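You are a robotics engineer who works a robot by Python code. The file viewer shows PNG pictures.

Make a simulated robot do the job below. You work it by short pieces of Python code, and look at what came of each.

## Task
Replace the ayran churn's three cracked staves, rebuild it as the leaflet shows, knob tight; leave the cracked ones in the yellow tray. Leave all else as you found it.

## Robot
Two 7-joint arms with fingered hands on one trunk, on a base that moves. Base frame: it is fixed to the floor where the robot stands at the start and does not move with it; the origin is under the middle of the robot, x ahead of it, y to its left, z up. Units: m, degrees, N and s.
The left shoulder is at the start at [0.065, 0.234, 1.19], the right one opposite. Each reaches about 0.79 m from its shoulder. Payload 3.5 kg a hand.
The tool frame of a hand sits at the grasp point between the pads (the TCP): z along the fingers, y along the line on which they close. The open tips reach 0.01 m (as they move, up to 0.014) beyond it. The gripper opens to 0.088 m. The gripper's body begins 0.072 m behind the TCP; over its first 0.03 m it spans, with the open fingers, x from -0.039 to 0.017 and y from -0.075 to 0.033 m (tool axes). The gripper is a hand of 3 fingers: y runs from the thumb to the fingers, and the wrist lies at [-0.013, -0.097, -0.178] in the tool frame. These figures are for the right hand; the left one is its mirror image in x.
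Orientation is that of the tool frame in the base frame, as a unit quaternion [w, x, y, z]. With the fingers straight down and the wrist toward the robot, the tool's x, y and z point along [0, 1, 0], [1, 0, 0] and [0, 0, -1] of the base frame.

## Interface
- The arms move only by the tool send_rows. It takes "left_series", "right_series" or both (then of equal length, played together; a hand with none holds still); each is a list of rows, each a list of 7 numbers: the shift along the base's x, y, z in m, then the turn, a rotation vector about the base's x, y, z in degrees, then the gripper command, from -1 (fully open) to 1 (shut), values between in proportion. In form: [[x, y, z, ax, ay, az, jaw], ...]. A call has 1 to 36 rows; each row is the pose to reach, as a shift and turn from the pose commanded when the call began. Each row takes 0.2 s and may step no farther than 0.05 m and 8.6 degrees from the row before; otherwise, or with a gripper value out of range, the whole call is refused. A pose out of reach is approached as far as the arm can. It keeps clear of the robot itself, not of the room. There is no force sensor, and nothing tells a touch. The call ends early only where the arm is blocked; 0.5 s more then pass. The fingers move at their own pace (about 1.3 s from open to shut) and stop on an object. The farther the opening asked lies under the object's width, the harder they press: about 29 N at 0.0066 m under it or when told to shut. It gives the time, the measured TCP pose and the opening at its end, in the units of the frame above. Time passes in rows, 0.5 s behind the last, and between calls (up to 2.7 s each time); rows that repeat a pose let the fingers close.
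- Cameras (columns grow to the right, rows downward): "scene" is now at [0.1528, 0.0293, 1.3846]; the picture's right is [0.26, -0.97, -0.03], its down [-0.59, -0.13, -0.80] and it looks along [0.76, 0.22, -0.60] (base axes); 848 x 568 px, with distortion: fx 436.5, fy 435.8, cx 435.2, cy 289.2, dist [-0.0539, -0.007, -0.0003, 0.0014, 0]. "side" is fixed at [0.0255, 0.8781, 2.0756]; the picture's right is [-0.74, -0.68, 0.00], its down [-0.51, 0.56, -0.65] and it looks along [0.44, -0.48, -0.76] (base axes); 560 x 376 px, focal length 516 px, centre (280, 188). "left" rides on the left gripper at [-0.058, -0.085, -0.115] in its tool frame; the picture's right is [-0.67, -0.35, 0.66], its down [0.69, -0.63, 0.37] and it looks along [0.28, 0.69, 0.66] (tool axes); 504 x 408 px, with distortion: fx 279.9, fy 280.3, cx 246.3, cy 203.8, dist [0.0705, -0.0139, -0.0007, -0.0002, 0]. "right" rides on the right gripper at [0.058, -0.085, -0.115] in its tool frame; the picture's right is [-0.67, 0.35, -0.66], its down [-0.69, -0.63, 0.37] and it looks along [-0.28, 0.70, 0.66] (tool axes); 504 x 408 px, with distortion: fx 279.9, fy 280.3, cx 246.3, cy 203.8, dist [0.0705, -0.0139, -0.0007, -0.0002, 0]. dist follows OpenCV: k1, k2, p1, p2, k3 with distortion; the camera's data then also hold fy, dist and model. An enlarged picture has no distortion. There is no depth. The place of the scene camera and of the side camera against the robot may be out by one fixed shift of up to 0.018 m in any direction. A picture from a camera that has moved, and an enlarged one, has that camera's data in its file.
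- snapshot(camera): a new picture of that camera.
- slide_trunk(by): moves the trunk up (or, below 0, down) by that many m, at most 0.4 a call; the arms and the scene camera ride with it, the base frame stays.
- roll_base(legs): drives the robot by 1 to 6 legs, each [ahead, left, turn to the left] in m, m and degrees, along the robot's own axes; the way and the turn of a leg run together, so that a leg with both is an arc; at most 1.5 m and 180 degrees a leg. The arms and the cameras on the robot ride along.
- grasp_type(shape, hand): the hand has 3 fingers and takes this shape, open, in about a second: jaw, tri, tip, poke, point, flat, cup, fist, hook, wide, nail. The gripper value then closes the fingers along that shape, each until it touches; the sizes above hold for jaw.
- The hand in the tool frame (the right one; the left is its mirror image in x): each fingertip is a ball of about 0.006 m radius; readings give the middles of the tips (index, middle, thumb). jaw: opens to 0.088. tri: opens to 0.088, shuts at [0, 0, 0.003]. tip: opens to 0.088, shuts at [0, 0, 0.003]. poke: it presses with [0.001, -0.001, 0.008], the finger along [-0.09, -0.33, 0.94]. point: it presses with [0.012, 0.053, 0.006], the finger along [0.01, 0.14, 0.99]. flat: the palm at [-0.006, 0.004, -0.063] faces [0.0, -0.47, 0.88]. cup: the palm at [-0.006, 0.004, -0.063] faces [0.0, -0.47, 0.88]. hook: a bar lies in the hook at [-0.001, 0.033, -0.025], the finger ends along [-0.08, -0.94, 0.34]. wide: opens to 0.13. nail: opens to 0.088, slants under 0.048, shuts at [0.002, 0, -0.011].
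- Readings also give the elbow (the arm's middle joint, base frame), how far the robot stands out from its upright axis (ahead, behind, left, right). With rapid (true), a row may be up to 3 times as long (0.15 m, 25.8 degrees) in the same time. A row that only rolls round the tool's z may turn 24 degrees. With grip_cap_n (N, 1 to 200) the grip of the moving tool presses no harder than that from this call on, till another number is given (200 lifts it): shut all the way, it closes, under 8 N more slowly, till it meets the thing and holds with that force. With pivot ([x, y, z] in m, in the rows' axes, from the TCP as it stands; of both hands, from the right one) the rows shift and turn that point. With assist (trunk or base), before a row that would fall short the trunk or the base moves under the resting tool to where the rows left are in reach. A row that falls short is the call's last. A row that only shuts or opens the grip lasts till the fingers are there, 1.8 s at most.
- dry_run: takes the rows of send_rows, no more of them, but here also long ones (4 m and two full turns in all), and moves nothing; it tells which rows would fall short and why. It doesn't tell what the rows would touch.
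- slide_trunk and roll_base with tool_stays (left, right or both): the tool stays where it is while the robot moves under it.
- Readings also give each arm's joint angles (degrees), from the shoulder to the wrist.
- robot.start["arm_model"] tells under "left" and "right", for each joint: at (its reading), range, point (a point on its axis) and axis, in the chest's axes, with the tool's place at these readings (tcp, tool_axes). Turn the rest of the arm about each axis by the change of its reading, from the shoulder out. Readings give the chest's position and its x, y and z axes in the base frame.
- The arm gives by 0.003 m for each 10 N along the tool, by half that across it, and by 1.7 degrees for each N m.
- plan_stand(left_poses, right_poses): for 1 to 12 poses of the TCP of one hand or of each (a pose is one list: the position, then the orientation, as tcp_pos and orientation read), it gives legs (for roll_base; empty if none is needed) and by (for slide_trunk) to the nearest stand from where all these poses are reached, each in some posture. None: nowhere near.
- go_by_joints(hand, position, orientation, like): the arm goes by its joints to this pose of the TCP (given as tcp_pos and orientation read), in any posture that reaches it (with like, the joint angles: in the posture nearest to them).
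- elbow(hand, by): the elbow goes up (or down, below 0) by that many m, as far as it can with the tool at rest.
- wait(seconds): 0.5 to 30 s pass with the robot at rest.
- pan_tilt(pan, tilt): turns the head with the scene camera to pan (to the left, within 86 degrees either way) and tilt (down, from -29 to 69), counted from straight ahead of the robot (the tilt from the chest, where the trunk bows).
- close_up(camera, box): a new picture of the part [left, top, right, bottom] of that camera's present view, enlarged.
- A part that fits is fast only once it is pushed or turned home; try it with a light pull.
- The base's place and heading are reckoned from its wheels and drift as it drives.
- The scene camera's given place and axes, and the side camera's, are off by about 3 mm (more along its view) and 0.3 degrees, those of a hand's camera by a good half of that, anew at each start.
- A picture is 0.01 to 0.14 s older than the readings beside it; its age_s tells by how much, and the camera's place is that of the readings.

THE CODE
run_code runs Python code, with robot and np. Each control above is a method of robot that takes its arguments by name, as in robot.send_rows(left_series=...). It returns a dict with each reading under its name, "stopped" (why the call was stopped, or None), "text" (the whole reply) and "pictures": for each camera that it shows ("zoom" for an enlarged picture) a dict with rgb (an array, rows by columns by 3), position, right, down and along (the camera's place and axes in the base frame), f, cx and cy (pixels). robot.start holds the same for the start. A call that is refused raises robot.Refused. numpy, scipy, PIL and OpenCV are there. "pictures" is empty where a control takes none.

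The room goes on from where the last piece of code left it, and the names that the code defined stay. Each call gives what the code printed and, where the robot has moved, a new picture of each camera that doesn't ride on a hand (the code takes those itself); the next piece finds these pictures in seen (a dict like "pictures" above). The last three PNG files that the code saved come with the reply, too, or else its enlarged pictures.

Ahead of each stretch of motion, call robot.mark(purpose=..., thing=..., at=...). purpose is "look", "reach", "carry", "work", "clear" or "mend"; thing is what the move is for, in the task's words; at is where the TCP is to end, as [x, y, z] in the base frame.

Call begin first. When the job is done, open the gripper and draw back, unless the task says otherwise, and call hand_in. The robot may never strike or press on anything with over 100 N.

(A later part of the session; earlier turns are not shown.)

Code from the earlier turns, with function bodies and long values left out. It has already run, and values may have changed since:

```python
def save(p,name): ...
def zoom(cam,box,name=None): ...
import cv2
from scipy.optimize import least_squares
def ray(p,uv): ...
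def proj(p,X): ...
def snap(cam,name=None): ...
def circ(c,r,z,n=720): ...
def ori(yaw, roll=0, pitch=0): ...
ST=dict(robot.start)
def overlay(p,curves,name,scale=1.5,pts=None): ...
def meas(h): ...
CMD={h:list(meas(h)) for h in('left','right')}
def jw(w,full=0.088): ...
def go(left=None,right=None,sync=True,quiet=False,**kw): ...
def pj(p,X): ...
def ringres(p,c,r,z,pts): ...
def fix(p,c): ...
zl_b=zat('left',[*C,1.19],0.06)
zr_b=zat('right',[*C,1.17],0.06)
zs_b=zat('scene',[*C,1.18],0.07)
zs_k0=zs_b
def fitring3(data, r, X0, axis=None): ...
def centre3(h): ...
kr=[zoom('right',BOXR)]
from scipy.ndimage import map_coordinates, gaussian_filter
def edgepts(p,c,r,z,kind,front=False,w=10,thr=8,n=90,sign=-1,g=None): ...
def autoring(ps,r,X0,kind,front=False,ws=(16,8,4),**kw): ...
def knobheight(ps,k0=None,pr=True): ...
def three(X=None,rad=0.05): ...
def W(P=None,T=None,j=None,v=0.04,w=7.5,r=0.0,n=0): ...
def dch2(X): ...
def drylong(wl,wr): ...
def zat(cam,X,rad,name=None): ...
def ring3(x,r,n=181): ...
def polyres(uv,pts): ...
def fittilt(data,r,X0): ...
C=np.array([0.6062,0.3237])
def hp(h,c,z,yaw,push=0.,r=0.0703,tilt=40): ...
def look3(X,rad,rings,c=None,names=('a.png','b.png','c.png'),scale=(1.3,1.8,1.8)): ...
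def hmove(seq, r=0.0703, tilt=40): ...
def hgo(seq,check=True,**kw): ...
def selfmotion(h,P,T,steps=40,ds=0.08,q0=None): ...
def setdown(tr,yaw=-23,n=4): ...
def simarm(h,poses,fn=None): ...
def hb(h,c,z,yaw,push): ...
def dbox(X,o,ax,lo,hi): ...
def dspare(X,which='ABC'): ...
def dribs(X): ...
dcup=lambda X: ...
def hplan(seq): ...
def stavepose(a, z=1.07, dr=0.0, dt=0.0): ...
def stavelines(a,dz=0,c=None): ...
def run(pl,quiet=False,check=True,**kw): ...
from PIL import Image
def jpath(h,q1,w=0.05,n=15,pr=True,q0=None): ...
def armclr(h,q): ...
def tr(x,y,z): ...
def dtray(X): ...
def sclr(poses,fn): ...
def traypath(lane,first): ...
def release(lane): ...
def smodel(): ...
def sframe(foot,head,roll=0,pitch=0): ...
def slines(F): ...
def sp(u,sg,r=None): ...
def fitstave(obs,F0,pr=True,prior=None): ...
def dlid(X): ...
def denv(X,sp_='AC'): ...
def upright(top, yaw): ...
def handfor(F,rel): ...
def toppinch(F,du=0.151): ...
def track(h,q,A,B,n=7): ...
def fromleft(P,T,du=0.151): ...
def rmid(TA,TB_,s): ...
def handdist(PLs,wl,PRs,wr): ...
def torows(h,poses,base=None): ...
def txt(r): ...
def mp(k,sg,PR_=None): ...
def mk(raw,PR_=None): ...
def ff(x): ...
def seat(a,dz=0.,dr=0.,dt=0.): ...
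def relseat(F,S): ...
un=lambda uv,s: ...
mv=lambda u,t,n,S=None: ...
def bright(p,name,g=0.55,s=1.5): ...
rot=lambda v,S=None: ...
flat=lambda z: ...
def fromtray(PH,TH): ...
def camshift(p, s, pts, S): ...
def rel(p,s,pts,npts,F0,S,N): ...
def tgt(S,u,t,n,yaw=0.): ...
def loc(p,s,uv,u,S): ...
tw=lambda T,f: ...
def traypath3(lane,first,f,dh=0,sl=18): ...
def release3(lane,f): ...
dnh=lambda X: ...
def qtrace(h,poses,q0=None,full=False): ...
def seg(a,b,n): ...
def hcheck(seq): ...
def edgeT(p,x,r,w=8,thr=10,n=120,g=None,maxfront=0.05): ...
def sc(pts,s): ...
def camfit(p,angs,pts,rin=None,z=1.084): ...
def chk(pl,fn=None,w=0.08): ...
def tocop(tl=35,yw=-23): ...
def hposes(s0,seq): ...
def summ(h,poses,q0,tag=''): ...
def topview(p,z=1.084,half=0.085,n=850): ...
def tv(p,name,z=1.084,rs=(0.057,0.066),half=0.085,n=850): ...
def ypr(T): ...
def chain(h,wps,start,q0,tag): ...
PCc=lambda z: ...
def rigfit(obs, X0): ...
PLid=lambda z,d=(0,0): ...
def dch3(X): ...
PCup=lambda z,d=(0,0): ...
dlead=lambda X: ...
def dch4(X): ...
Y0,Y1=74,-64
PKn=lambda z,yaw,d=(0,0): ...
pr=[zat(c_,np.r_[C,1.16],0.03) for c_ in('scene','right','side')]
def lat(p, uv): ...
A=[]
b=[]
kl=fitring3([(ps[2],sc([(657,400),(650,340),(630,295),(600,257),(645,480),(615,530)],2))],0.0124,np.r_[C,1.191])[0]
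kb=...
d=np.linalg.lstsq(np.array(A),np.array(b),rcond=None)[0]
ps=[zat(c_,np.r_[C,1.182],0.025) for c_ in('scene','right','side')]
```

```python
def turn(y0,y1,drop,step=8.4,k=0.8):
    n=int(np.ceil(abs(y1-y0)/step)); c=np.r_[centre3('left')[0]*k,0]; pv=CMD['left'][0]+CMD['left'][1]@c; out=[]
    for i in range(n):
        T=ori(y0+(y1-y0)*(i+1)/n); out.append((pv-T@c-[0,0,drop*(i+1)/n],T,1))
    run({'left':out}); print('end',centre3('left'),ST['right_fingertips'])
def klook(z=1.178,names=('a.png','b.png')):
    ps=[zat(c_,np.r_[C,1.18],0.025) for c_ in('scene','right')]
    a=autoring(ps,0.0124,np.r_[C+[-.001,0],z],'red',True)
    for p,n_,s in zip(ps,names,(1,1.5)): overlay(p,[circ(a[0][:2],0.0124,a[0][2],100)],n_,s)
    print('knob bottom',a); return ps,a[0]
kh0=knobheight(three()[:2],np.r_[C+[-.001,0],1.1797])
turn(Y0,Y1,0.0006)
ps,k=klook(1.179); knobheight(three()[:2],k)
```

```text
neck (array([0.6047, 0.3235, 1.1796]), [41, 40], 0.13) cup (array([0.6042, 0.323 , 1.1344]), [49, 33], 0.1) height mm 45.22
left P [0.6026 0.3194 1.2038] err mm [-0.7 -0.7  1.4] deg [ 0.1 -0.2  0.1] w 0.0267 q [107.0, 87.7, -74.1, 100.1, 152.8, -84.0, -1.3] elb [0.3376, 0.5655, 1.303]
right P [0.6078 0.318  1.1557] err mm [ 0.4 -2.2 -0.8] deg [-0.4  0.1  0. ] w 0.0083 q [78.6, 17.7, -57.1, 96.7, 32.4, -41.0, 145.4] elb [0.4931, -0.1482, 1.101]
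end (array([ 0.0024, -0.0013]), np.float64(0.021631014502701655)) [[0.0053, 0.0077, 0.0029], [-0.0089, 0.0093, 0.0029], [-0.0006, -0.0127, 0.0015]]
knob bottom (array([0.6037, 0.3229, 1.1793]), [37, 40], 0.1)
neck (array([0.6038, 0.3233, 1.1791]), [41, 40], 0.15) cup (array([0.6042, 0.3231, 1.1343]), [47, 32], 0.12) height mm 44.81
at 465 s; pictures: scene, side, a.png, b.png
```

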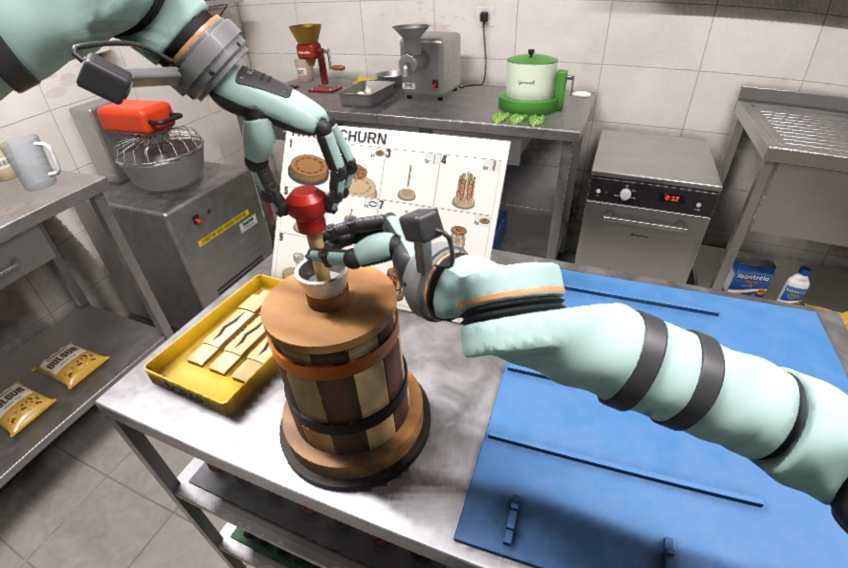

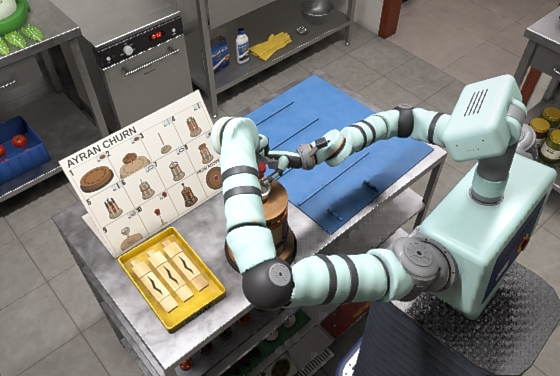

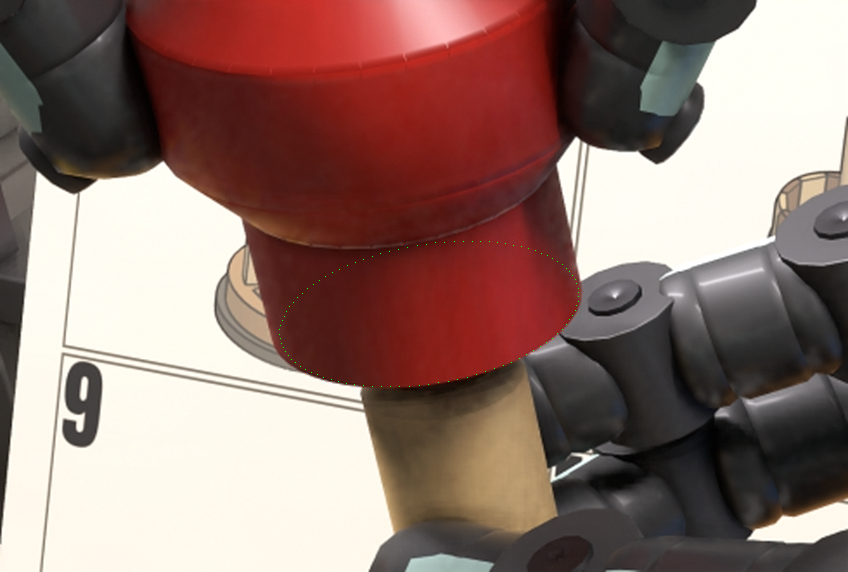

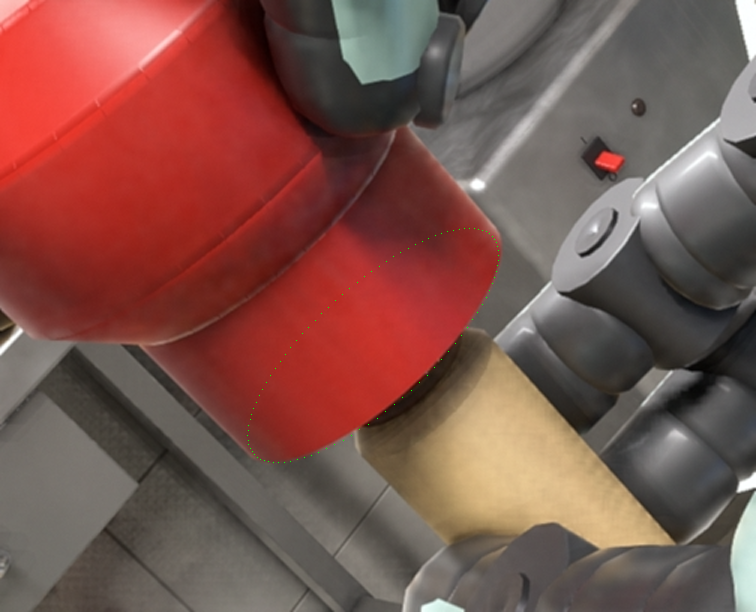

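```python
PS0=np.array([0.6063,0.3228]); HN=[45.22,44.81]
def rewind(y1,y0,z,cap=15,xy=None):
    j=jw(0.049); P=np.r_[PS0 if xy is None else xy,z]; ya=y1+8; n=int(np.ceil(abs(y0-ya)/19))
    rows=[(CMD['left'][0],CMD['left'][1],j),(P,ori(ya),j)]+[(P,ori(ya+(y0-ya)*(i+1)/n),j) for i in range(n)]+[(P,ori(y0),j),(P,ori(y0),1)]
    run({'left':rows},quiet=True,grip_cap_n=cap); c,rad=centre3('left'); print('grip',c.round(4),round(rad,4),ST['left_width'],'right',ST['right_width'],'err',np.round((meas('left')[0]-P)*1000,1))
    if np.abs(c).max()>0.006 or ST['left_width']<0.023 or ST['right_width']<0.006: raise RuntimeError('bad grip')
def kh():
    z=1.1343+HN[-1]/1000-0.0004
    a,b=knobheight(three()[:2],np.r_[C+[-.002,-.0005],z],pr=False); HN.append(round((a[2]-b[2])*1000,2)); print('height',HN[-1],a.round(4)); return HN[-1]
def cyc():
    rewind(Y1,Y0,1.2045+(HN[-1]-45.22)/1000+0.0005); turn(Y0,Y1,0.0008); return kh()
for i in range(3): cyc()
ps,k=klook(1.1343+HN[-1]/1000)
```

```text
grip [ 0.002  -0.0008] 0.0215 0.0286 right 0.008 err [-0.4  0.2 -0.3]
left P [0.6029 0.3223 1.2053] err mm [-0.6  1.   1.5] deg [-0.1 -0.1  0.2] w 0.026 q [105.8, 87.5, -72.9, 99.6, 153.0, -84.6, -1.2] elb [0.3385, 0.5621, 1.3]
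right P [0.6068 0.3211 1.1564] err mm [-0.6  0.9 -0.1] deg [-0.4  0.1  0. ] w 0.0079 q [78.4, 17.5, -57.2, 96.5, 32.2, -40.9, 145.4] elb [0.4952, -0.1444, 1.0996]
end (array([ 0.0014, -0.001 ]), np.float64(0.02119908733886073)) [[0.0047, 0.0084, 0.0032], [-0.0089, 0.0093, 0.0029], [-0.0006, -0.0127, 0.0015]]
height 44.51 [0.6069 0.3258 1.177 ]
grip [ 0.0005 -0.0013] 0.0218 0.0279 right 0.0087 err [0.1 1.3 0. ]
left P [0.6046 0.3215 1.2054] err mm [-1.1  0.8  1.9] deg [-0.2 -0.2  0.3] w 0.0271 q [105.5, 87.3, -72.5, 99.5, 152.6, -84.4, -1.1] elb [0.3414, 0.5624, 1.3001]
right P [0.6071 0.3211 1.1565] err mm [-0.3  0.9  0. ] deg [-0.4  0.1  0. ] w 0.0086 q [78.5, 17.5, -57.1, 96.5, 32.2, -40.9, 145.4] elb [0.4948, -0.1466, 1.1013]
end (array([ 0.0005, -0.0013]), np.float64(0.021772886124977384)) [[0.0059, 0.0082, 0.0041], [-0.0096, 0.0094, 0.0022], [-0.0002, -0.0116, 0.0022]]
height 43.94 [0.6081 0.3256 1.1765]
grip [0.0024 0.0004] 0.0217 0.0292 right 0.0087 err [1.5 0.1 0.8]
left P [0.6021 0.3227 1.2041] err mm [-0.6 -0.3  1.2] deg [-0.  -0.5  0.3] w 0.0266 q [106.7, 88.2, -73.5, 100.2, 152.9, -84.2, -1.4] elb [0.335, 0.565, 1.3003]
right P [0.6068 0.3215 1.1564] err mm [-0.6  1.3 -0.1] deg [-0.4  0.1  0. ] w 0.0087 q [78.8, 17.5, -57.0, 96.5, 32.4, -41.2, 145.5] elb [0.4949, -0.1439, 1.0989]
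end (array([ 0.0017, -0.0006]), np.float64(0.02143962535042326)) [[0.0044, 0.0078, 0.0024], [-0.0087, 0.0095, 0.0023], [0.0011, -0.012, 0.0024]]
height 43.47 [0.607  0.3266 1.176 ]
knob bottom (array([0.6065, 0.326 , 1.1763]), [31, 35], 0.14)
at 491 s; pictures: scene, side, a.png, b.png
```

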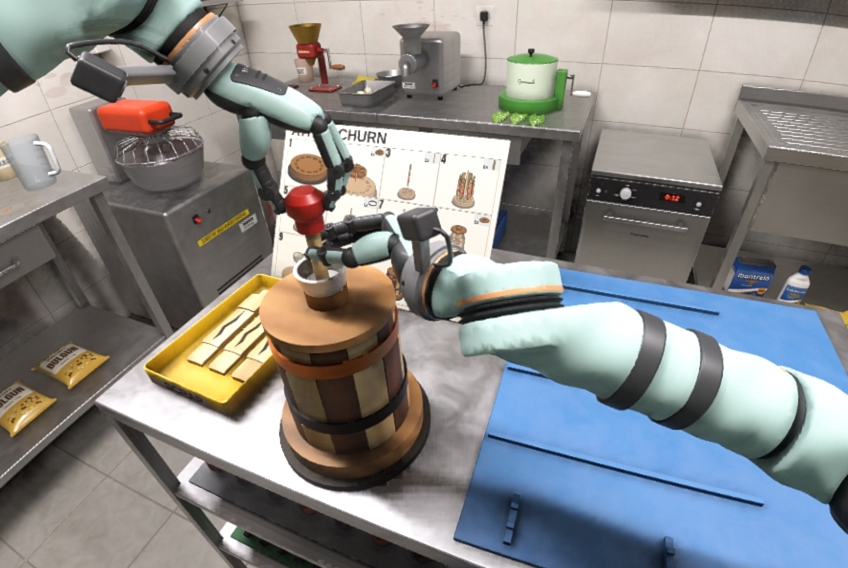

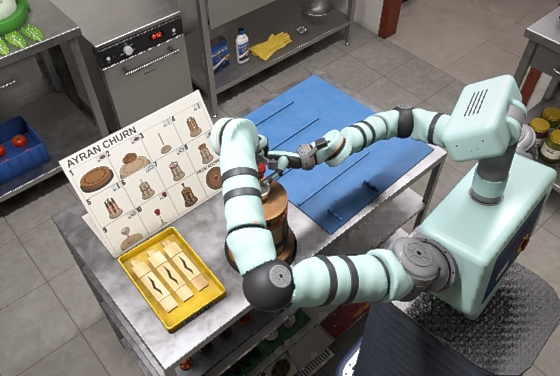

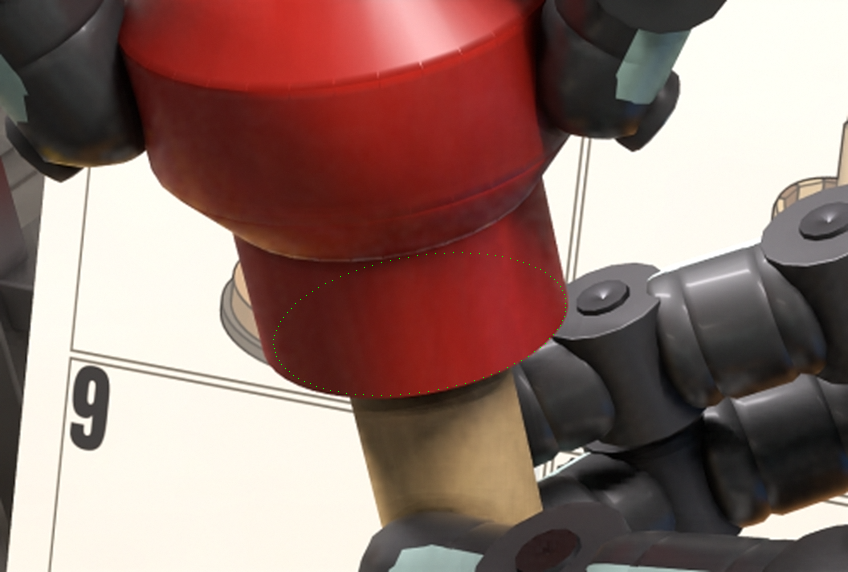

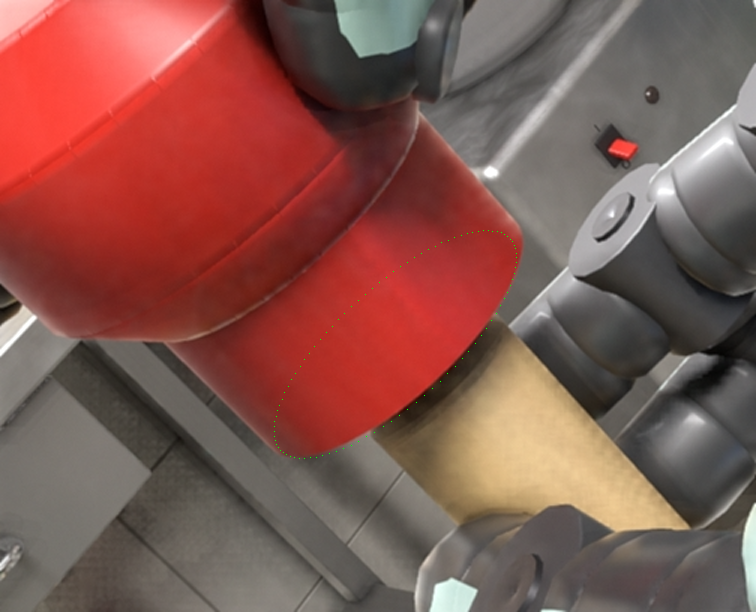

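```python
for i in range(4): cyc()
ps,k=klook(1.1343+HN[-1]/1000)
pr=zat('side',np.r_[C,1.17],0.035); save(pr,'c.png'); print(HN)
```

```text
grip [ 0.0012 -0.0005] 0.022 0.0304 right 0.0087 err [0.1 2.2 1. ]
left P [0.6035 0.3225 1.2051] err mm [-1.1  0.6  2.7] deg [-0.1  0.1  0. ] w 0.0281 q [103.8, 87.3, -70.4, 99.7, 152.6, -85.2, -0.8] elb [0.3412, 0.5646, 1.2957]
right P [0.6071 0.3212 1.1564] err mm [-0.3  1.  -0.1] deg [-0.3  0.2  0. ] w 0.0086 q [78.4, 17.5, -57.1, 96.5, 32.2, -40.8, 145.4] elb [0.494, -0.1496, 1.104]
end (array([0.0012, 0.0004]), np.float64(0.021174798595839036)) [[0.0054, 0.009, 0.0035], [-0.0087, 0.0095, 0.0023], [0.0, -0.0121, 0.0025]]
height 43.18 [0.608  0.3258 1.1758]
grip [-0.0007 -0.001 ] 0.0215 0.0281 right 0.0086 err [-1.8 -1.   1.1]
left P [0.6069 0.3222 1.2039] err mm [-0.6  0.8  1.7] deg [ 0.3 -0.4  0.5] w 0.0266 q [103.6, 86.9, -69.6, 99.3, 151.7, -85.6, 0.1] elb [0.3401, 0.5629, 1.2963]
right P [0.6086 0.3198 1.1566] err mm [ 1.2 -0.4  0.1] deg [-0.4  0.1  0. ] w 0.0096 q [78.7, 17.6, -57.0, 96.5, 32.4, -41.0, 145.4] elb [0.4924, -0.144, 1.1001]
end (array([ 0.0018, -0.0014]), np.float64(0.021097023866286962)) [[0.0054, 0.009, 0.0035], [-0.0097, 0.0103, 0.0033], [0.0, -0.0121, 0.0025]]
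height 42.0 [0.6064 0.3239 1.1768]
grip [ 0.0029 -0.0007] 0.0225 0.03 right 0.009 err [-0.7  1.2  0.9]
left P [0.6005 0.3225 1.2015] err mm [-1.6  1.1  0.5] deg [ 0.   0.  -0.2] w 0.0282 q [105.9, 88.0, -73.5, 100.6, 152.8, -83.7, -1.9] elb [0.3349, 0.5638, 1.2991]
right P [0.6067 0.3206 1.1566] err mm [-0.7  0.4  0.1] deg [-0.4  0.1  0. ] w 0.0086 q [78.5, 17.5, -57.1, 96.5, 32.3, -41.0, 145.4] elb [0.4952, -0.1478, 1.0993]
end (array([ 0.001 , -0.0005]), np.float64(0.0212697268263532)) [[0.0064, 0.007, 0.0036], [-0.0108, 0.0078, 0.003], [0.0001, -0.0141, 0.0023]]
height 40.94 [0.6033 0.3238 1.1757]
grip [0.003  0.0001] 0.0212 0.0284 right 0.0073 err [-1.3  0.5  1.5]
left P [0.6021 0.3221 1.2006] err mm [ 0.3 -0.4  0.7] deg [ 0.  -0.6  0. ] w 0.0277 q [105.7, 88.2, -73.5, 100.8, 152.5, -83.3, -2.3] elb [0.3319, 0.5665, 1.2978]
right P [0.6069 0.3206 1.1565] err mm [-0.5  0.4  0. ] deg [-0.3  0.1  0.2] w 0.0073 q [78.4, 17.4, -57.2, 96.4, 32.1, -40.8, 145.3] elb [0.494, -0.1478, 1.1016]
end (array([ 0.0033, -0.0009]), np.float64(0.021772739127067058)) [[0.0047, 0.0084, 0.0037], [-0.0097, 0.0087, 0.0027], [-0.0001, -0.0126, 0.0026]]
height 40.89 [0.604  0.3247 1.1756]
knob bottom (array([0.6048, 0.3252, 1.1753]), [40, 22], 0.08)
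[45.22, 44.81, np.float64(44.51), np.float64(43.94), np.float64(43.47), np.float64(43.18), np.float64(42.0), np.float64(40.94), np.float64(40.89)]
at 526 s; pictures: scene, side, a.png, b.png, c.png
```

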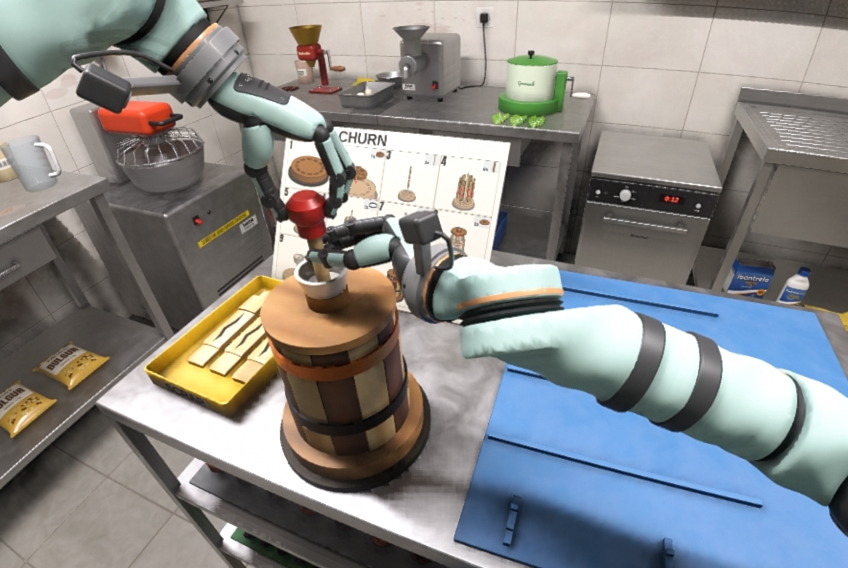

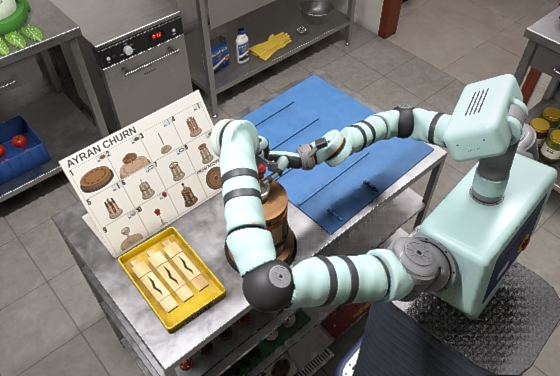

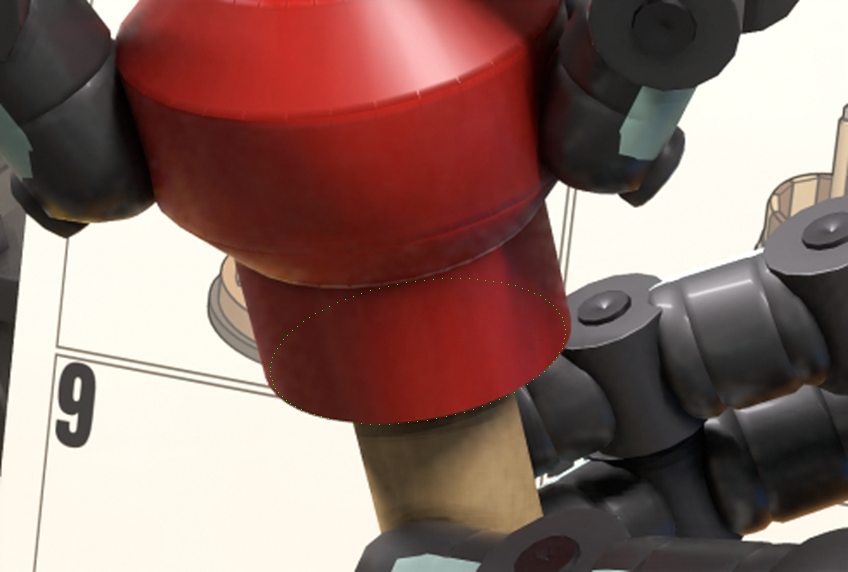

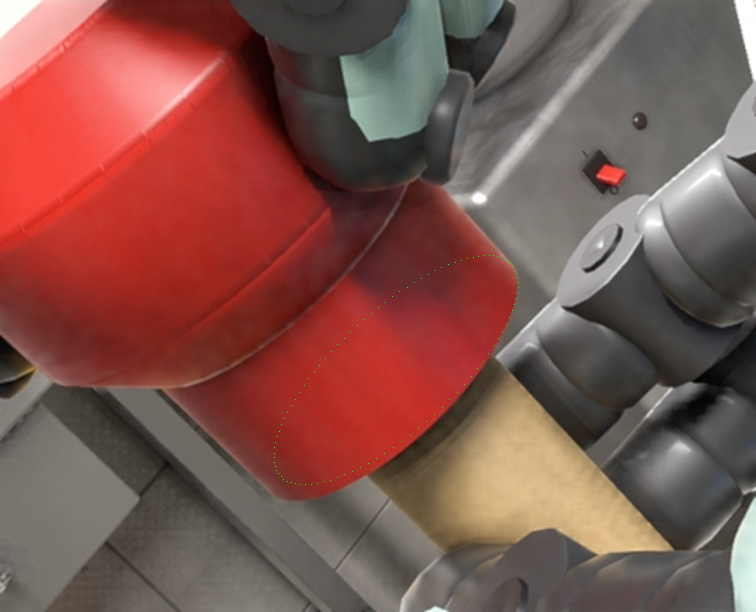

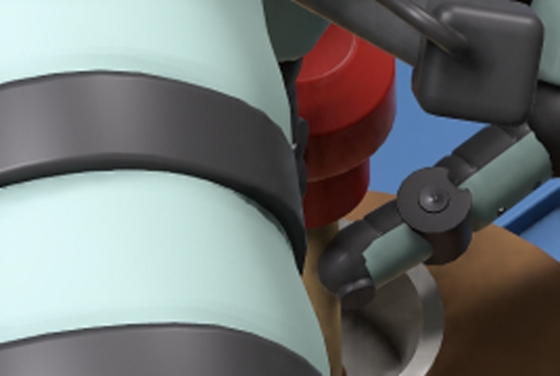

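```python
def ispic(v): return isinstance(v,dict) and 'rgb' in v
for k_,v in list(globals().items()):
    if ispic(v): print(k_,np.round(v['position'],3),round(float(v['f'])))
    elif isinstance(v,(list,tuple)) and len(v) and all(ispic(a) for a in v): print(k_,[(np.round(a['position'],2).tolist(),round(float(a['f']))) for a in v][:4],len(v))
```

```text
p [0.022 0.885 2.069] 8264
z1 [0.65  0.443 1.026] 676
z2 [0.295 0.116 1.374] 5829
z3 [0.599 0.488 1.146] 1025
z4 [0.026 0.878 2.076] 1387
z5 [0.153 0.029 1.385] 994
z6 [0.026 0.878 2.076] 1142
z7 [0.153 0.029 1.385] 2540
z8 [0.153 0.029 1.385] 2426
z9 [0.153 0.029 1.385] 2343
D0 [0.026 0.878 2.076] 516
L0 [0.283 0.304 1.457] 280
R0 [0.258 0.073 1.455] 280
zl1 [0.283 0.304 1.457] 743
zr1 [0.258 0.073 1.455] 577
zl2 [0.283 0.304 1.457] 592
Z7 [0.152 0.038 1.368] 2540
Z8 [0.152 0.038 1.368] 2426
Z9 [0.152 0.038 1.368] 2343
Z5 [0.152 0.038 1.368] 994
Z4 [0.025 0.886 2.061] 1387
Z6 [0.025 0.886 2.061] 1142
z10 [0.026 0.878 2.076] 2044
z11 [0.258 0.073 1.455] 746
z12 [0.153 0.029 1.385] 2113
z13 [0.026 0.878 2.076] 3214
z14 [0.283 0.304 1.457] 1642
z15 [0.026 0.878 2.076] 859
Z15 [0.025 0.886 2.061] 859
z16 [0.026 0.878 2.076] 1104
z17 [0.283 0.304 1.457] 581
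zs [0.294 0.119 1.377] 3802
L1 [0.423 0.384 1.458] 280
zl [0.649 0.442 1.066] 915
Ra [0.516 0.079 1.251] 280
zr_a [0.516 0.079 1.251] 839
zl_b [0.512 0.366 1.318] 569
zr_b [0.522 0.217 1.234] 518
zs_b [0.296 0.119 1.373] 1653
zs_k0 [0.296 0.119 1.373] 1653
zs_k1 [0.296 0.12  1.373] 1653
kr [([0.52, 0.21, 1.23], 1100), ([0.52, 0.21, 1.23], 1100), ([0.52, 0.22, 1.23], 1100), ([0.52, 0.22, 1.23], 1100)] 5
zs_k2 [0.295 0.118 1.375] 1661
zr [0.539 0.201 1.233] 813
zd [0.022 0.885 2.069] 4742
zs_k3 [0.294 0.118 1.375] 1661
zs_k4 [0.295 0.12  1.376] 1669
zs_k5 [0.295 0.119 1.374] 1679
zs_k6 [0.295 0.119 1.374] 1965
zs_k7 [0.295 0.119 1.374] 1965
zs_k8 [0.295 0.119 1.375] 1965
k_open [0.525 0.214 1.231] 1100
zs_k9 [0.295 0.12  1.374] 1966
t0s [0.295 0.118 1.375] 2973
t1 [0.521 0.214 1.23 ] 1181
t1s [0.295 0.118 1.374] 2973
k0 [0.521 0.214 1.23 ] 1100
k1 [0.521 0.214 1.23 ] 1100
k2 [0.52  0.214 1.23 ] 1100
k3 [0.521 0.214 1.23 ] 1100
k4 [0.522 0.215 1.231] 1100
za [0.294 0.11  1.385] 3063
zb [0.026 0.878 2.076] 3214
ps [([0.29, 0.12, 1.38], 4709), ([0.54, 0.2, 1.23], 1216)] 2
g [([0.52, 0.21, 1.23], 1768), ([0.52, 0.21, 1.23], 1768), ([0.52, 0.21, 1.23], 1768)] 3
pr [0.022 0.885 2.069] 6474
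zt [ 0.699 -0.089  1.063] 1750
z0 [0.649 0.443 1.035] 703
R1 [0.671 0.173 1.026] 280
zq [0.671 0.174 1.028] 686
zq2 [0.296 0.119 1.375] 4647
zp [0.671 0.174 1.028] 2317
zps [0.296 0.119 1.375] 2386
zr0 [0.54  0.27  1.241] 646
zs2 [0.296 0.12  1.375] 1579
zs0 [0.294 0.117 1.376] 2571
ps_cop [([0.29, 0.11, 1.38], 2060), ([0.45, -0.28, 1.06], 377), ([0.52, -0.11, 1.05], 381)] 3
ps_black0 [([0.3, 0.12, 1.37], 1520), ([0.54, 0.2, 1.11], 402), ([0.5, 0.42, 1.1], 402)] 3
zA [0.295 0.119 1.374] 1729
zB [0.295 0.119 1.374] 2366
zC [0.295 0.119 1.374] 2352
dA [0.022 0.885 2.069] 3468
dB [0.022 0.885 2.069] 3806
dC [0.022 0.885 2.069] 3664
ps_blk [([0.3, 0.12, 1.37], 1520), ([0.65, -0.01, 1.04], 323), ([0.58, 0.09, 1.04], 318)] 3
zf [0.569 0.158 1.208] 1488
zt2 [0.294 0.117 1.376] 5829
zt3 [0.294 0.117 1.376] 5829
out113 [0.484 0.455 1.225] 751
out233 [0.53  0.165 1.231] 749
pc [([0.3, 0.12, 1.37], 1298), ([0.54, 0.25, 1.24], 370), ([0.52, 0.37, 1.24], 368)] 3
ps_lid [([0.46, -0.25, 1.1], 349), ([0.51, -0.14, 1.1], 345)] 2
pst [([0.29, 0.12, 1.37], 4647), ([0.02, 0.89, 2.07], 8264)] 2
zl0 [0.511 0.459 1.291] 1215
pk [([0.02, 0.89, 2.07], 7768), ([0.51, 0.46, 1.29], 2673)] 2
pk2 [([0.65, 0.44, 1.06], 1122), ([0.02, 0.89, 2.07], 7768)] 2
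at 526 s; pictures: none, as the robot has not moved
```

```python
p_ref=zat('right',np.r_[C,1.175],0.024); REFP={k_:np.array(p_ref[k_]) for k_ in('position','right','down','along')}
raw=fix(snap('right'),'right'); uv=proj(raw,np.r_[C,1.175])[0]; BOXR=[uv[0]-55,uv[1]-44,uv[0]+55,uv[1]+44]; print(BOXR)
def rpic():
    p=dict(fix(zoom('right',BOXR),'right'))
    if 'pose' not in rpic.__dict__: rpic.pose={k_:np.array(p[k_]) for k_ in('position','right','down','along')}
    p.update(rpic.pose); return p
def kring(p,X0=None):
    X=np.r_[C+[-.001,0],1.175] if X0 is None else X0
    return autoring([p],0.0124,X,'red',True,ws=(20,10,5,4))
def rodstrip(p,c,z0=1.160,z1=1.169):
    v=p['position'][:2]-c[:2]; a0=np.arctan2(v[1],v[0]); a=a0+np.radians(np.linspace(-70,70,280)); z=np.linspace(z1,z0,60); A,Z=np.meshgrid(a,z)
    uv=pj(p,np.c_[c[0]+0.007*np.cos(A.ravel()),c[1]+0.007*np.sin(A.ravel()),Z.ravel()]); g_=np.log(np.asarray(p['rgb']).astype(float).mean(2)+3)
    s=map_coordinates(g_,[uv[:,1],uv[:,0]],order=1).reshape(Z.shape); return gaussian_filter(s,(4,1.5))-gaussian_filter(s,(4,14))
def showstrips(S,name):
    im=np.vstack([np.vstack([s,np.full((3,s.shape[1]),-1)]) for s in S]); Image.fromarray(np.clip(128+im*3500,0,255).astype('uint8')).resize((840,im.shape[0]*2)).save(name)
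RP=[rpic(),rpic()]; KR=[kring(p) for p in RP]; print(KR)
overlay(RP[0],[circ(KR[0][0][:2],0.0124,KR[0][0][2],100),circ(KR[0][0][:2],0.007,1.169,40),circ(KR[0][0][:2],0.007,1.160,40)],'a.png',2)
showstrips([rodstrip(p,k_[0]) for p,k_ in zip(RP,KR)],'b.png')
```

```text
[np.float64(152.9227837181347), np.float64(194.07036882505443), np.float64(262.9227837181347), np.float64(282.0703688250544)]
[(array([0.6019, 0.3218, 1.1768]), [40], 0.05), (array([0.6019, 0.3218, 1.1768]), [40], 0.05)]
at 526 s; pictures: a.png, b.png
```

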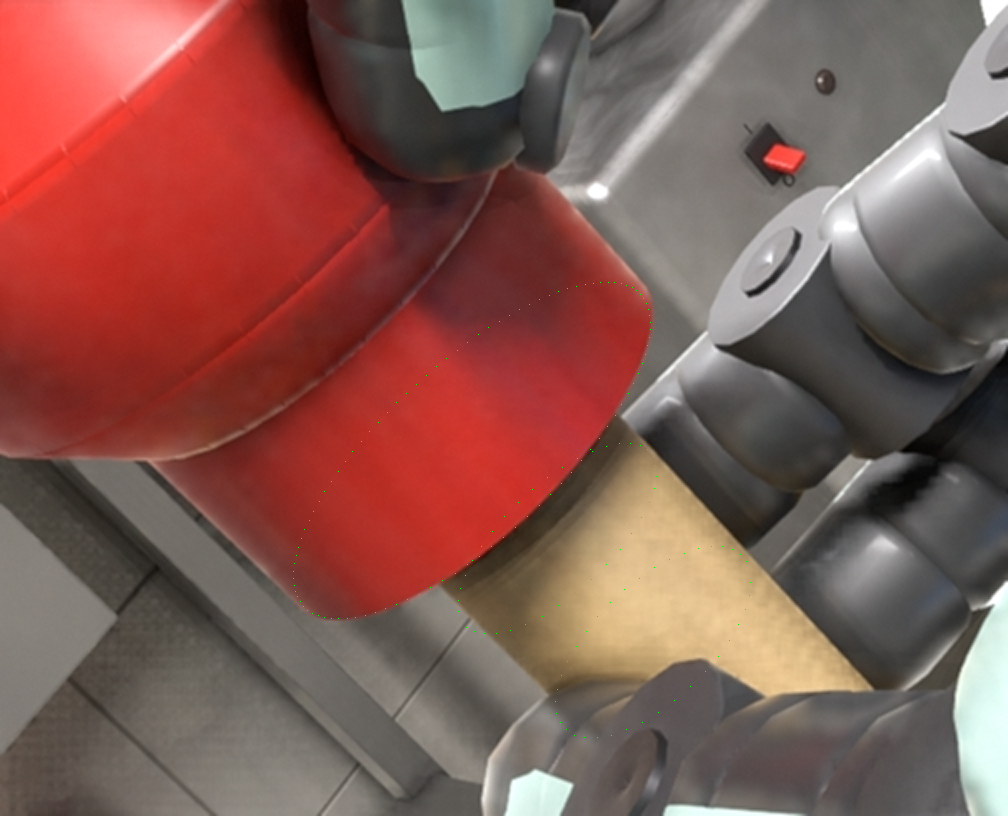

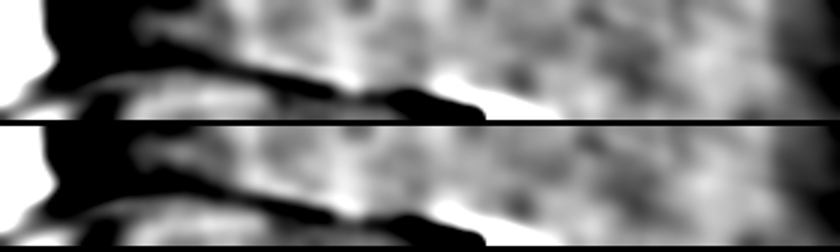

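```python
RP=RP[:1]; KR=KR[:1]
def gauge():
    p=rpic(); RP.append(p); KR.append(kring(p,KR[-1][0])); print('knob',KR[-1], 'dz mm',round((KR[-1][0][2]-KR[0][0][2])*1000,2))
    showstrips([rodstrip(p_,KR[0][0]+[0.0007,0,0],1.163,1.171) for p_ in RP[-6:]],'b.png'); overlay(p,[circ(KR[-1][0][:2],0.0124,KR[-1][0][2],100)],'a.png',1.6)
rewind(Y1,Y0,1.2018); gauge(); turn(Y0,Y1,0.0006); gauge()
```

```text
grip [ 0.0004 -0.0009] 0.0217 0.0293 right 0.0089 err [-1.5  0.5  0.9]
knob (array([0.6029, 0.3214, 1.1764]), [39], 0.05) dz mm -0.35
left P [0.6054 0.3229 1.2025] err mm [-0.4  1.4  1.3] deg [ 0.   0.  -0.1] w 0.0255 q [107.1, 87.4, -74.6, 99.4, 153.1, -84.1, -2.1] elb [0.3391, 0.5613, 1.2995]
right P [0.6073 0.3204 1.1564] err mm [-0.1  0.2 -0.1] deg [-0.4  0.1  0. ] w 0.0083 q [78.7, 17.6, -57.0, 96.6, 32.4, -41.0, 145.4] elb [0.4955, -0.1481, 1.0981]
end (array([ 0.0005, -0.0011]), np.float64(0.021324235640869757)) [[0.004, 0.0083, 0.0044], [-0.0097, 0.0087, 0.0027], [0.0006, -0.0125, 0.002]]
knob (array([0.6029, 0.3215, 1.1759]), [39], 0.06) dz mm -0.83
at 535 s; pictures: scene, side, b.png, a.png
```

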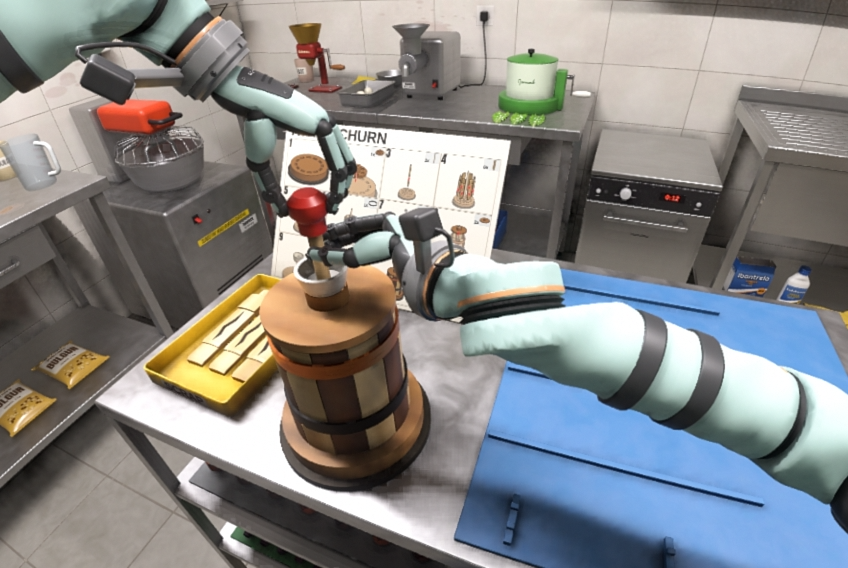

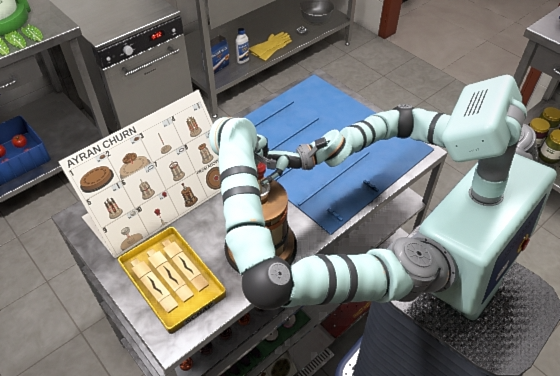

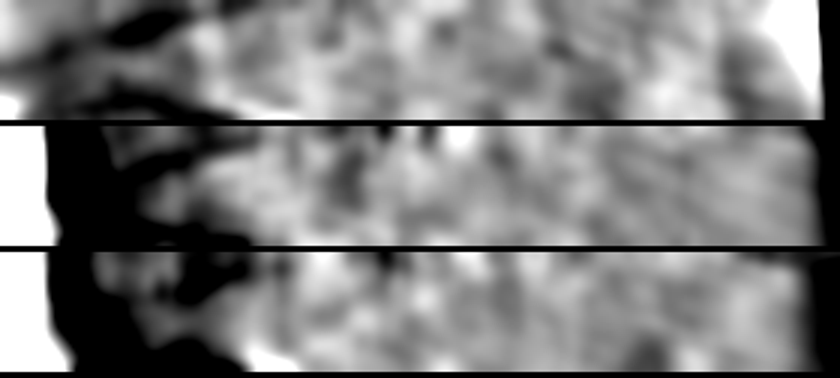

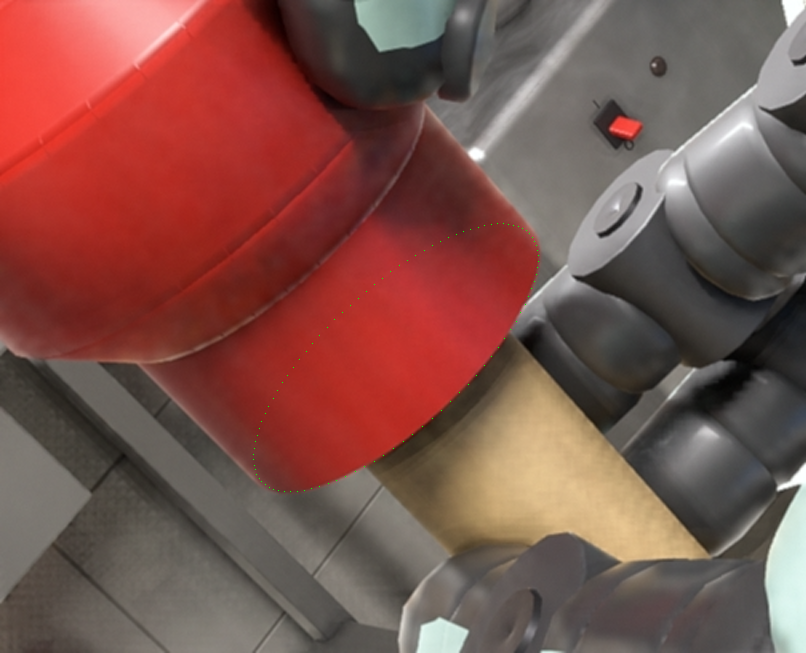

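```python
def gauge(name='a.png'):
    ks=[]; 
    for i in range(2):
        p=rpic(); ks.append(kring(p,KR[-1][0]))
    k_=(np.mean([a[0] for a in ks],0),ks[0][1],ks[0][2]); RP.append(p); KR.append(k_); print('knob',np.round(k_[0],5), 'dz mm',round((k_[0][2]-KR[0][0][2])*1000,2))
    overlay(p,[circ(k_[0][:2],0.0124,k_[0][2],100)],name,1.6)
rewind(Y1,Y0,1.2014,xy=PS0+[0.0004,-0.0003]); gauge('a.png'); turn(Y0,Y1,0.0006); gauge('b.png')
knobheight(three()[:2],np.r_[C+[-.001,0],1.175])
```

```text
grip [ 0.0006 -0.0001] 0.0214 0.0292 right 0.0084 err [ 0.6 -0.7 -0.7]
knob [0.6025 0.3207 1.1765] dz mm -0.25
left P [0.6052 0.3223 1.2002] err mm [-0.6 -0.  -0.6] deg [-0.3 -0.2 -0.1] w 0.0269 q [104.0, 87.4, -71.2, 99.9, 152.4, -84.5, -1.4] elb [0.3393, 0.5636, 1.2969]
right P [0.609  0.3197 1.1556] err mm [ 1.6 -0.5 -0.9] deg [-0.4  0.1  0. ] w 0.0092 q [78.5, 17.5, -57.1, 96.4, 32.2, -40.8, 145.3] elb [0.4966, -0.1469, 1.0999]
end (array([ 0.0014, -0.001 ]), np.float64(0.021763770606794113)) [[0.0063, 0.0077, 0.0041], [-0.0097, 0.0087, 0.0027], [0.0013, -0.0133, 0.0021]]
knob [0.6022 0.3204 1.177 ] dz mm 0.2
neck (array([0.6047, 0.3236, 1.1758]), [41, 40], 0.22) cup (array([0.6049, 0.324 , 1.1347]), [51, 33], 0.15) height mm 41.09
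at 543 s; pictures: scene, side, a.png, b.png
```

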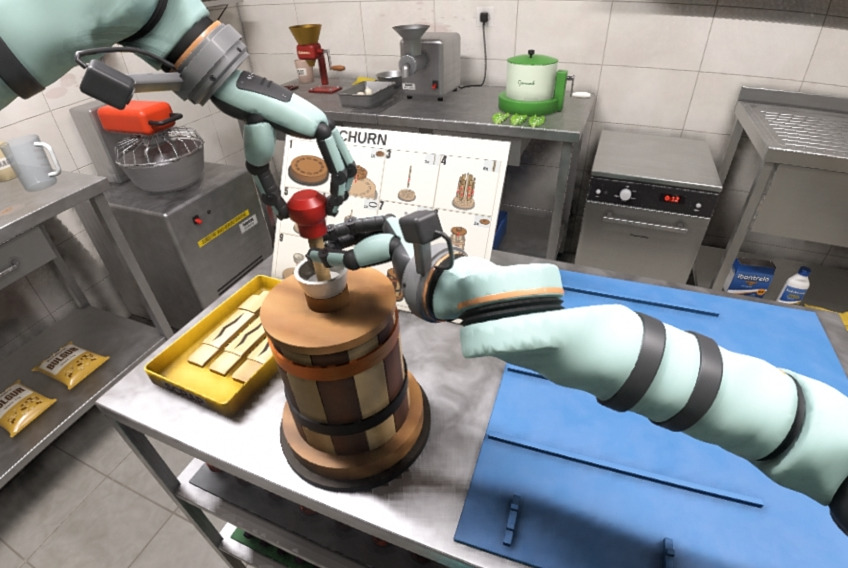

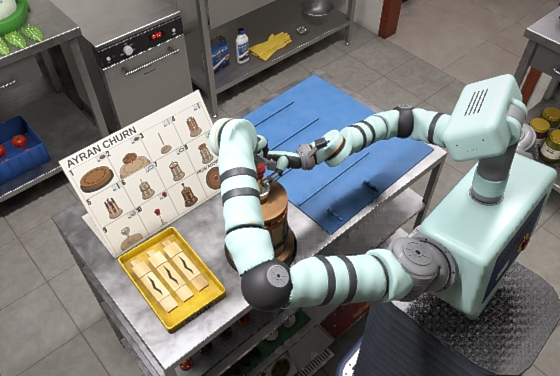

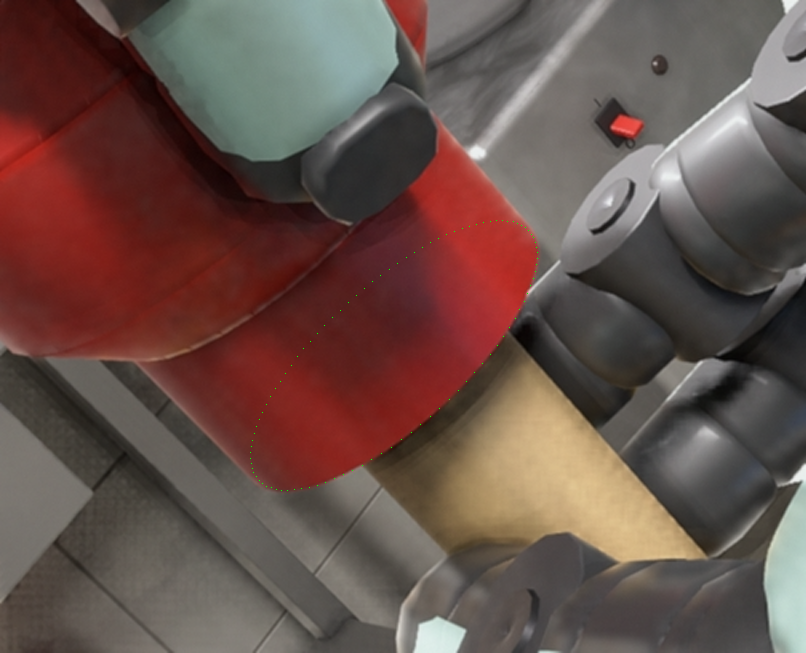

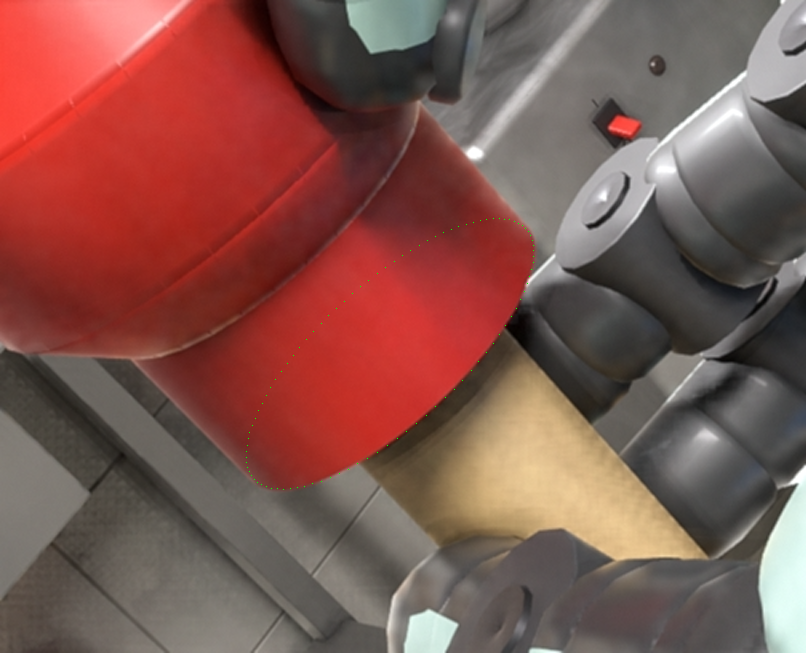

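```python
save(zr_b,'a.png'); save(kr[0],'b.png'); save(zs_k0,'c.png')
```

```text
at 543 s; pictures: a.png, b.png, c.png
```

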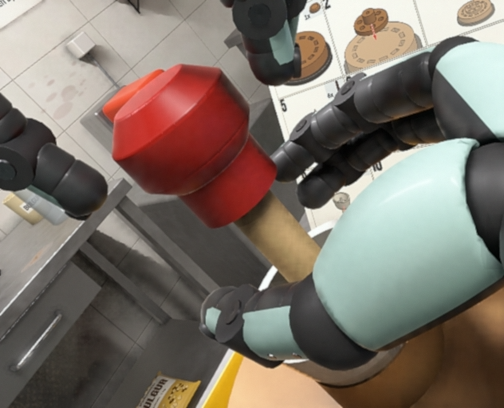

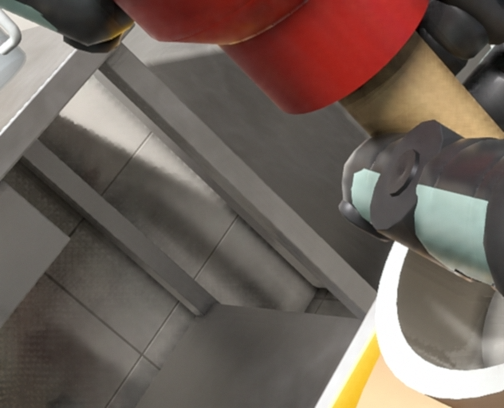

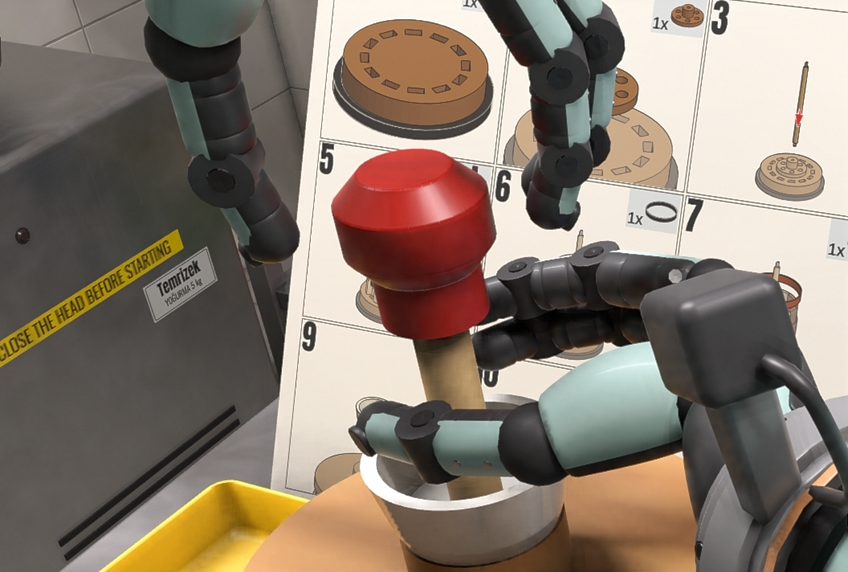

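```python
def relheight(pics,pr_=True,z0=1.1748):
    D=[]
    for p in pics:
        xc=np.r_[C+[-.0005,0],1.1343]; xk=np.r_[C+[-.0005,0],z0]
        def fit1(X,r,kind,front):
            X=X.copy(); X0=X.copy(); sca=p['f']/np.linalg.norm(p['position']-X)/1000
            for wmm in(3,1.5,0.7):
                pts=edgepts(p,X[:2],r,X[2],kind,front,max(2.5,wmm*sca),n=180)
                if len(pts)<8: return X,pts
                X=least_squares(lambda x:np.r_[ringres(p,x[:2],r,x[2],pts)/sca,(x-X0)*60],X,loss='cauchy',f_scale=0.2,x_scale=.001).x
            e=np.abs(ringres(p,X[:2],r,X[2],pts))/sca
            return X,pts[e<0.35]
        xc,pc_=fit1(xc,0.0269,'white',False); xk,pk_=fit1(xk,0.0124,'red',True)
        if len(pc_)>10 and len(pk_)>10: D.append((p,xc,pc_,xk,pk_))
    def f(x):
        o=[]
        for i,(p,xc,pc_,xk,pk_) in enumerate(D):
            X=x[3+3*i:6+3*i]; K=X+x[:3]; sca=p['f']/np.linalg.norm(p['position']-X)/1000
            o+=[ringres(p,X[:2],0.0269,X[2],pc_)/sca,ringres(p,K[:2],0.0124,K[2],pk_)/sca,(X-np.r_[C,1.1343])*300]
        return np.concatenate(o)
    s=least_squares(f,np.r_[0,0,0.0407,np.concatenate([d[1] for d in D])],loss='cauchy',f_scale=0.2,x_scale=.001)
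    if pr_: print('knob - cup mm',np.round(s.x[:3]*1000,2),[(len(d[2]),len(d[4])) for d in D],round(float(np.median(np.abs(s.fun))),3))
    return s.x[:3]*1000,D
def refix(p,c): return p
for pics in ([zs_b,zr_b,zl_b],[zs_k0,zr_b,zl_b],[zs_k0,zr_b],[zs_k0,zl_b],[zr_b,zl_b]): relheight(pics)
def four(): return [zat(c_,np.r_[C,1.158],0.05) for c_ in('scene','right','left','side')]
P4=four(); relheight(P4); relheight(P4[:3]); relheight(P4[:2]); _,D=relheight([P4[0],P4[2]])
_,D=relheight([zs_k0,zr_b,zl_b],False)
for (p,xc,pc_,xk,pk_),nm in zip(D,('a.png','b.png','c.png')):
    im=np.ascontiguousarray(np.asarray(p['rgb']).astype('uint8')); im=cv2.resize(im,None,fx=1.5,fy=1.5)
    for u_ in np.r_[pc_,pk_]: cv2.circle(im,(int(u_[0]*1.5),int(u_[1]*1.5)),1,(0,255,0),-1)
    Image.fromarray(im).save(nm)
```

```text
knob - cup mm [ 0.25  0.05 39.42] [(71, 79), (28, 79), (106, 73)] 0.079
knob - cup mm [ 0.25  0.05 39.42] [(71, 79), (28, 79), (106, 73)] 0.079
knob - cup mm [ 2.81  1.41 37.9 ] [(71, 79), (28, 79)] 0.1
knob - cup mm [ 0.25  0.04 39.34] [(71, 79), (106, 73)] 0.049
knob - cup mm [ 1.12 -0.32 37.83] [(28, 79), (106, 73)] 0.065
knob - cup mm [ 0.14  0.13 40.62] [(98, 82), (63, 76), (117, 59), (59, 47)] 0.055
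knob - cup mm [ 0.13  0.14 40.6 ] [(98, 82), (63, 76), (117, 59)] 0.06
knob - cup mm [ 0.24 -0.09 40.87] [(98, 82), (63, 76)] 0.062
knob - cup mm [ 0.05  0.16 40.7 ] [(98, 82), (117, 59)] 0.059
at 543 s; pictures: a.png, b.png, c.png
```

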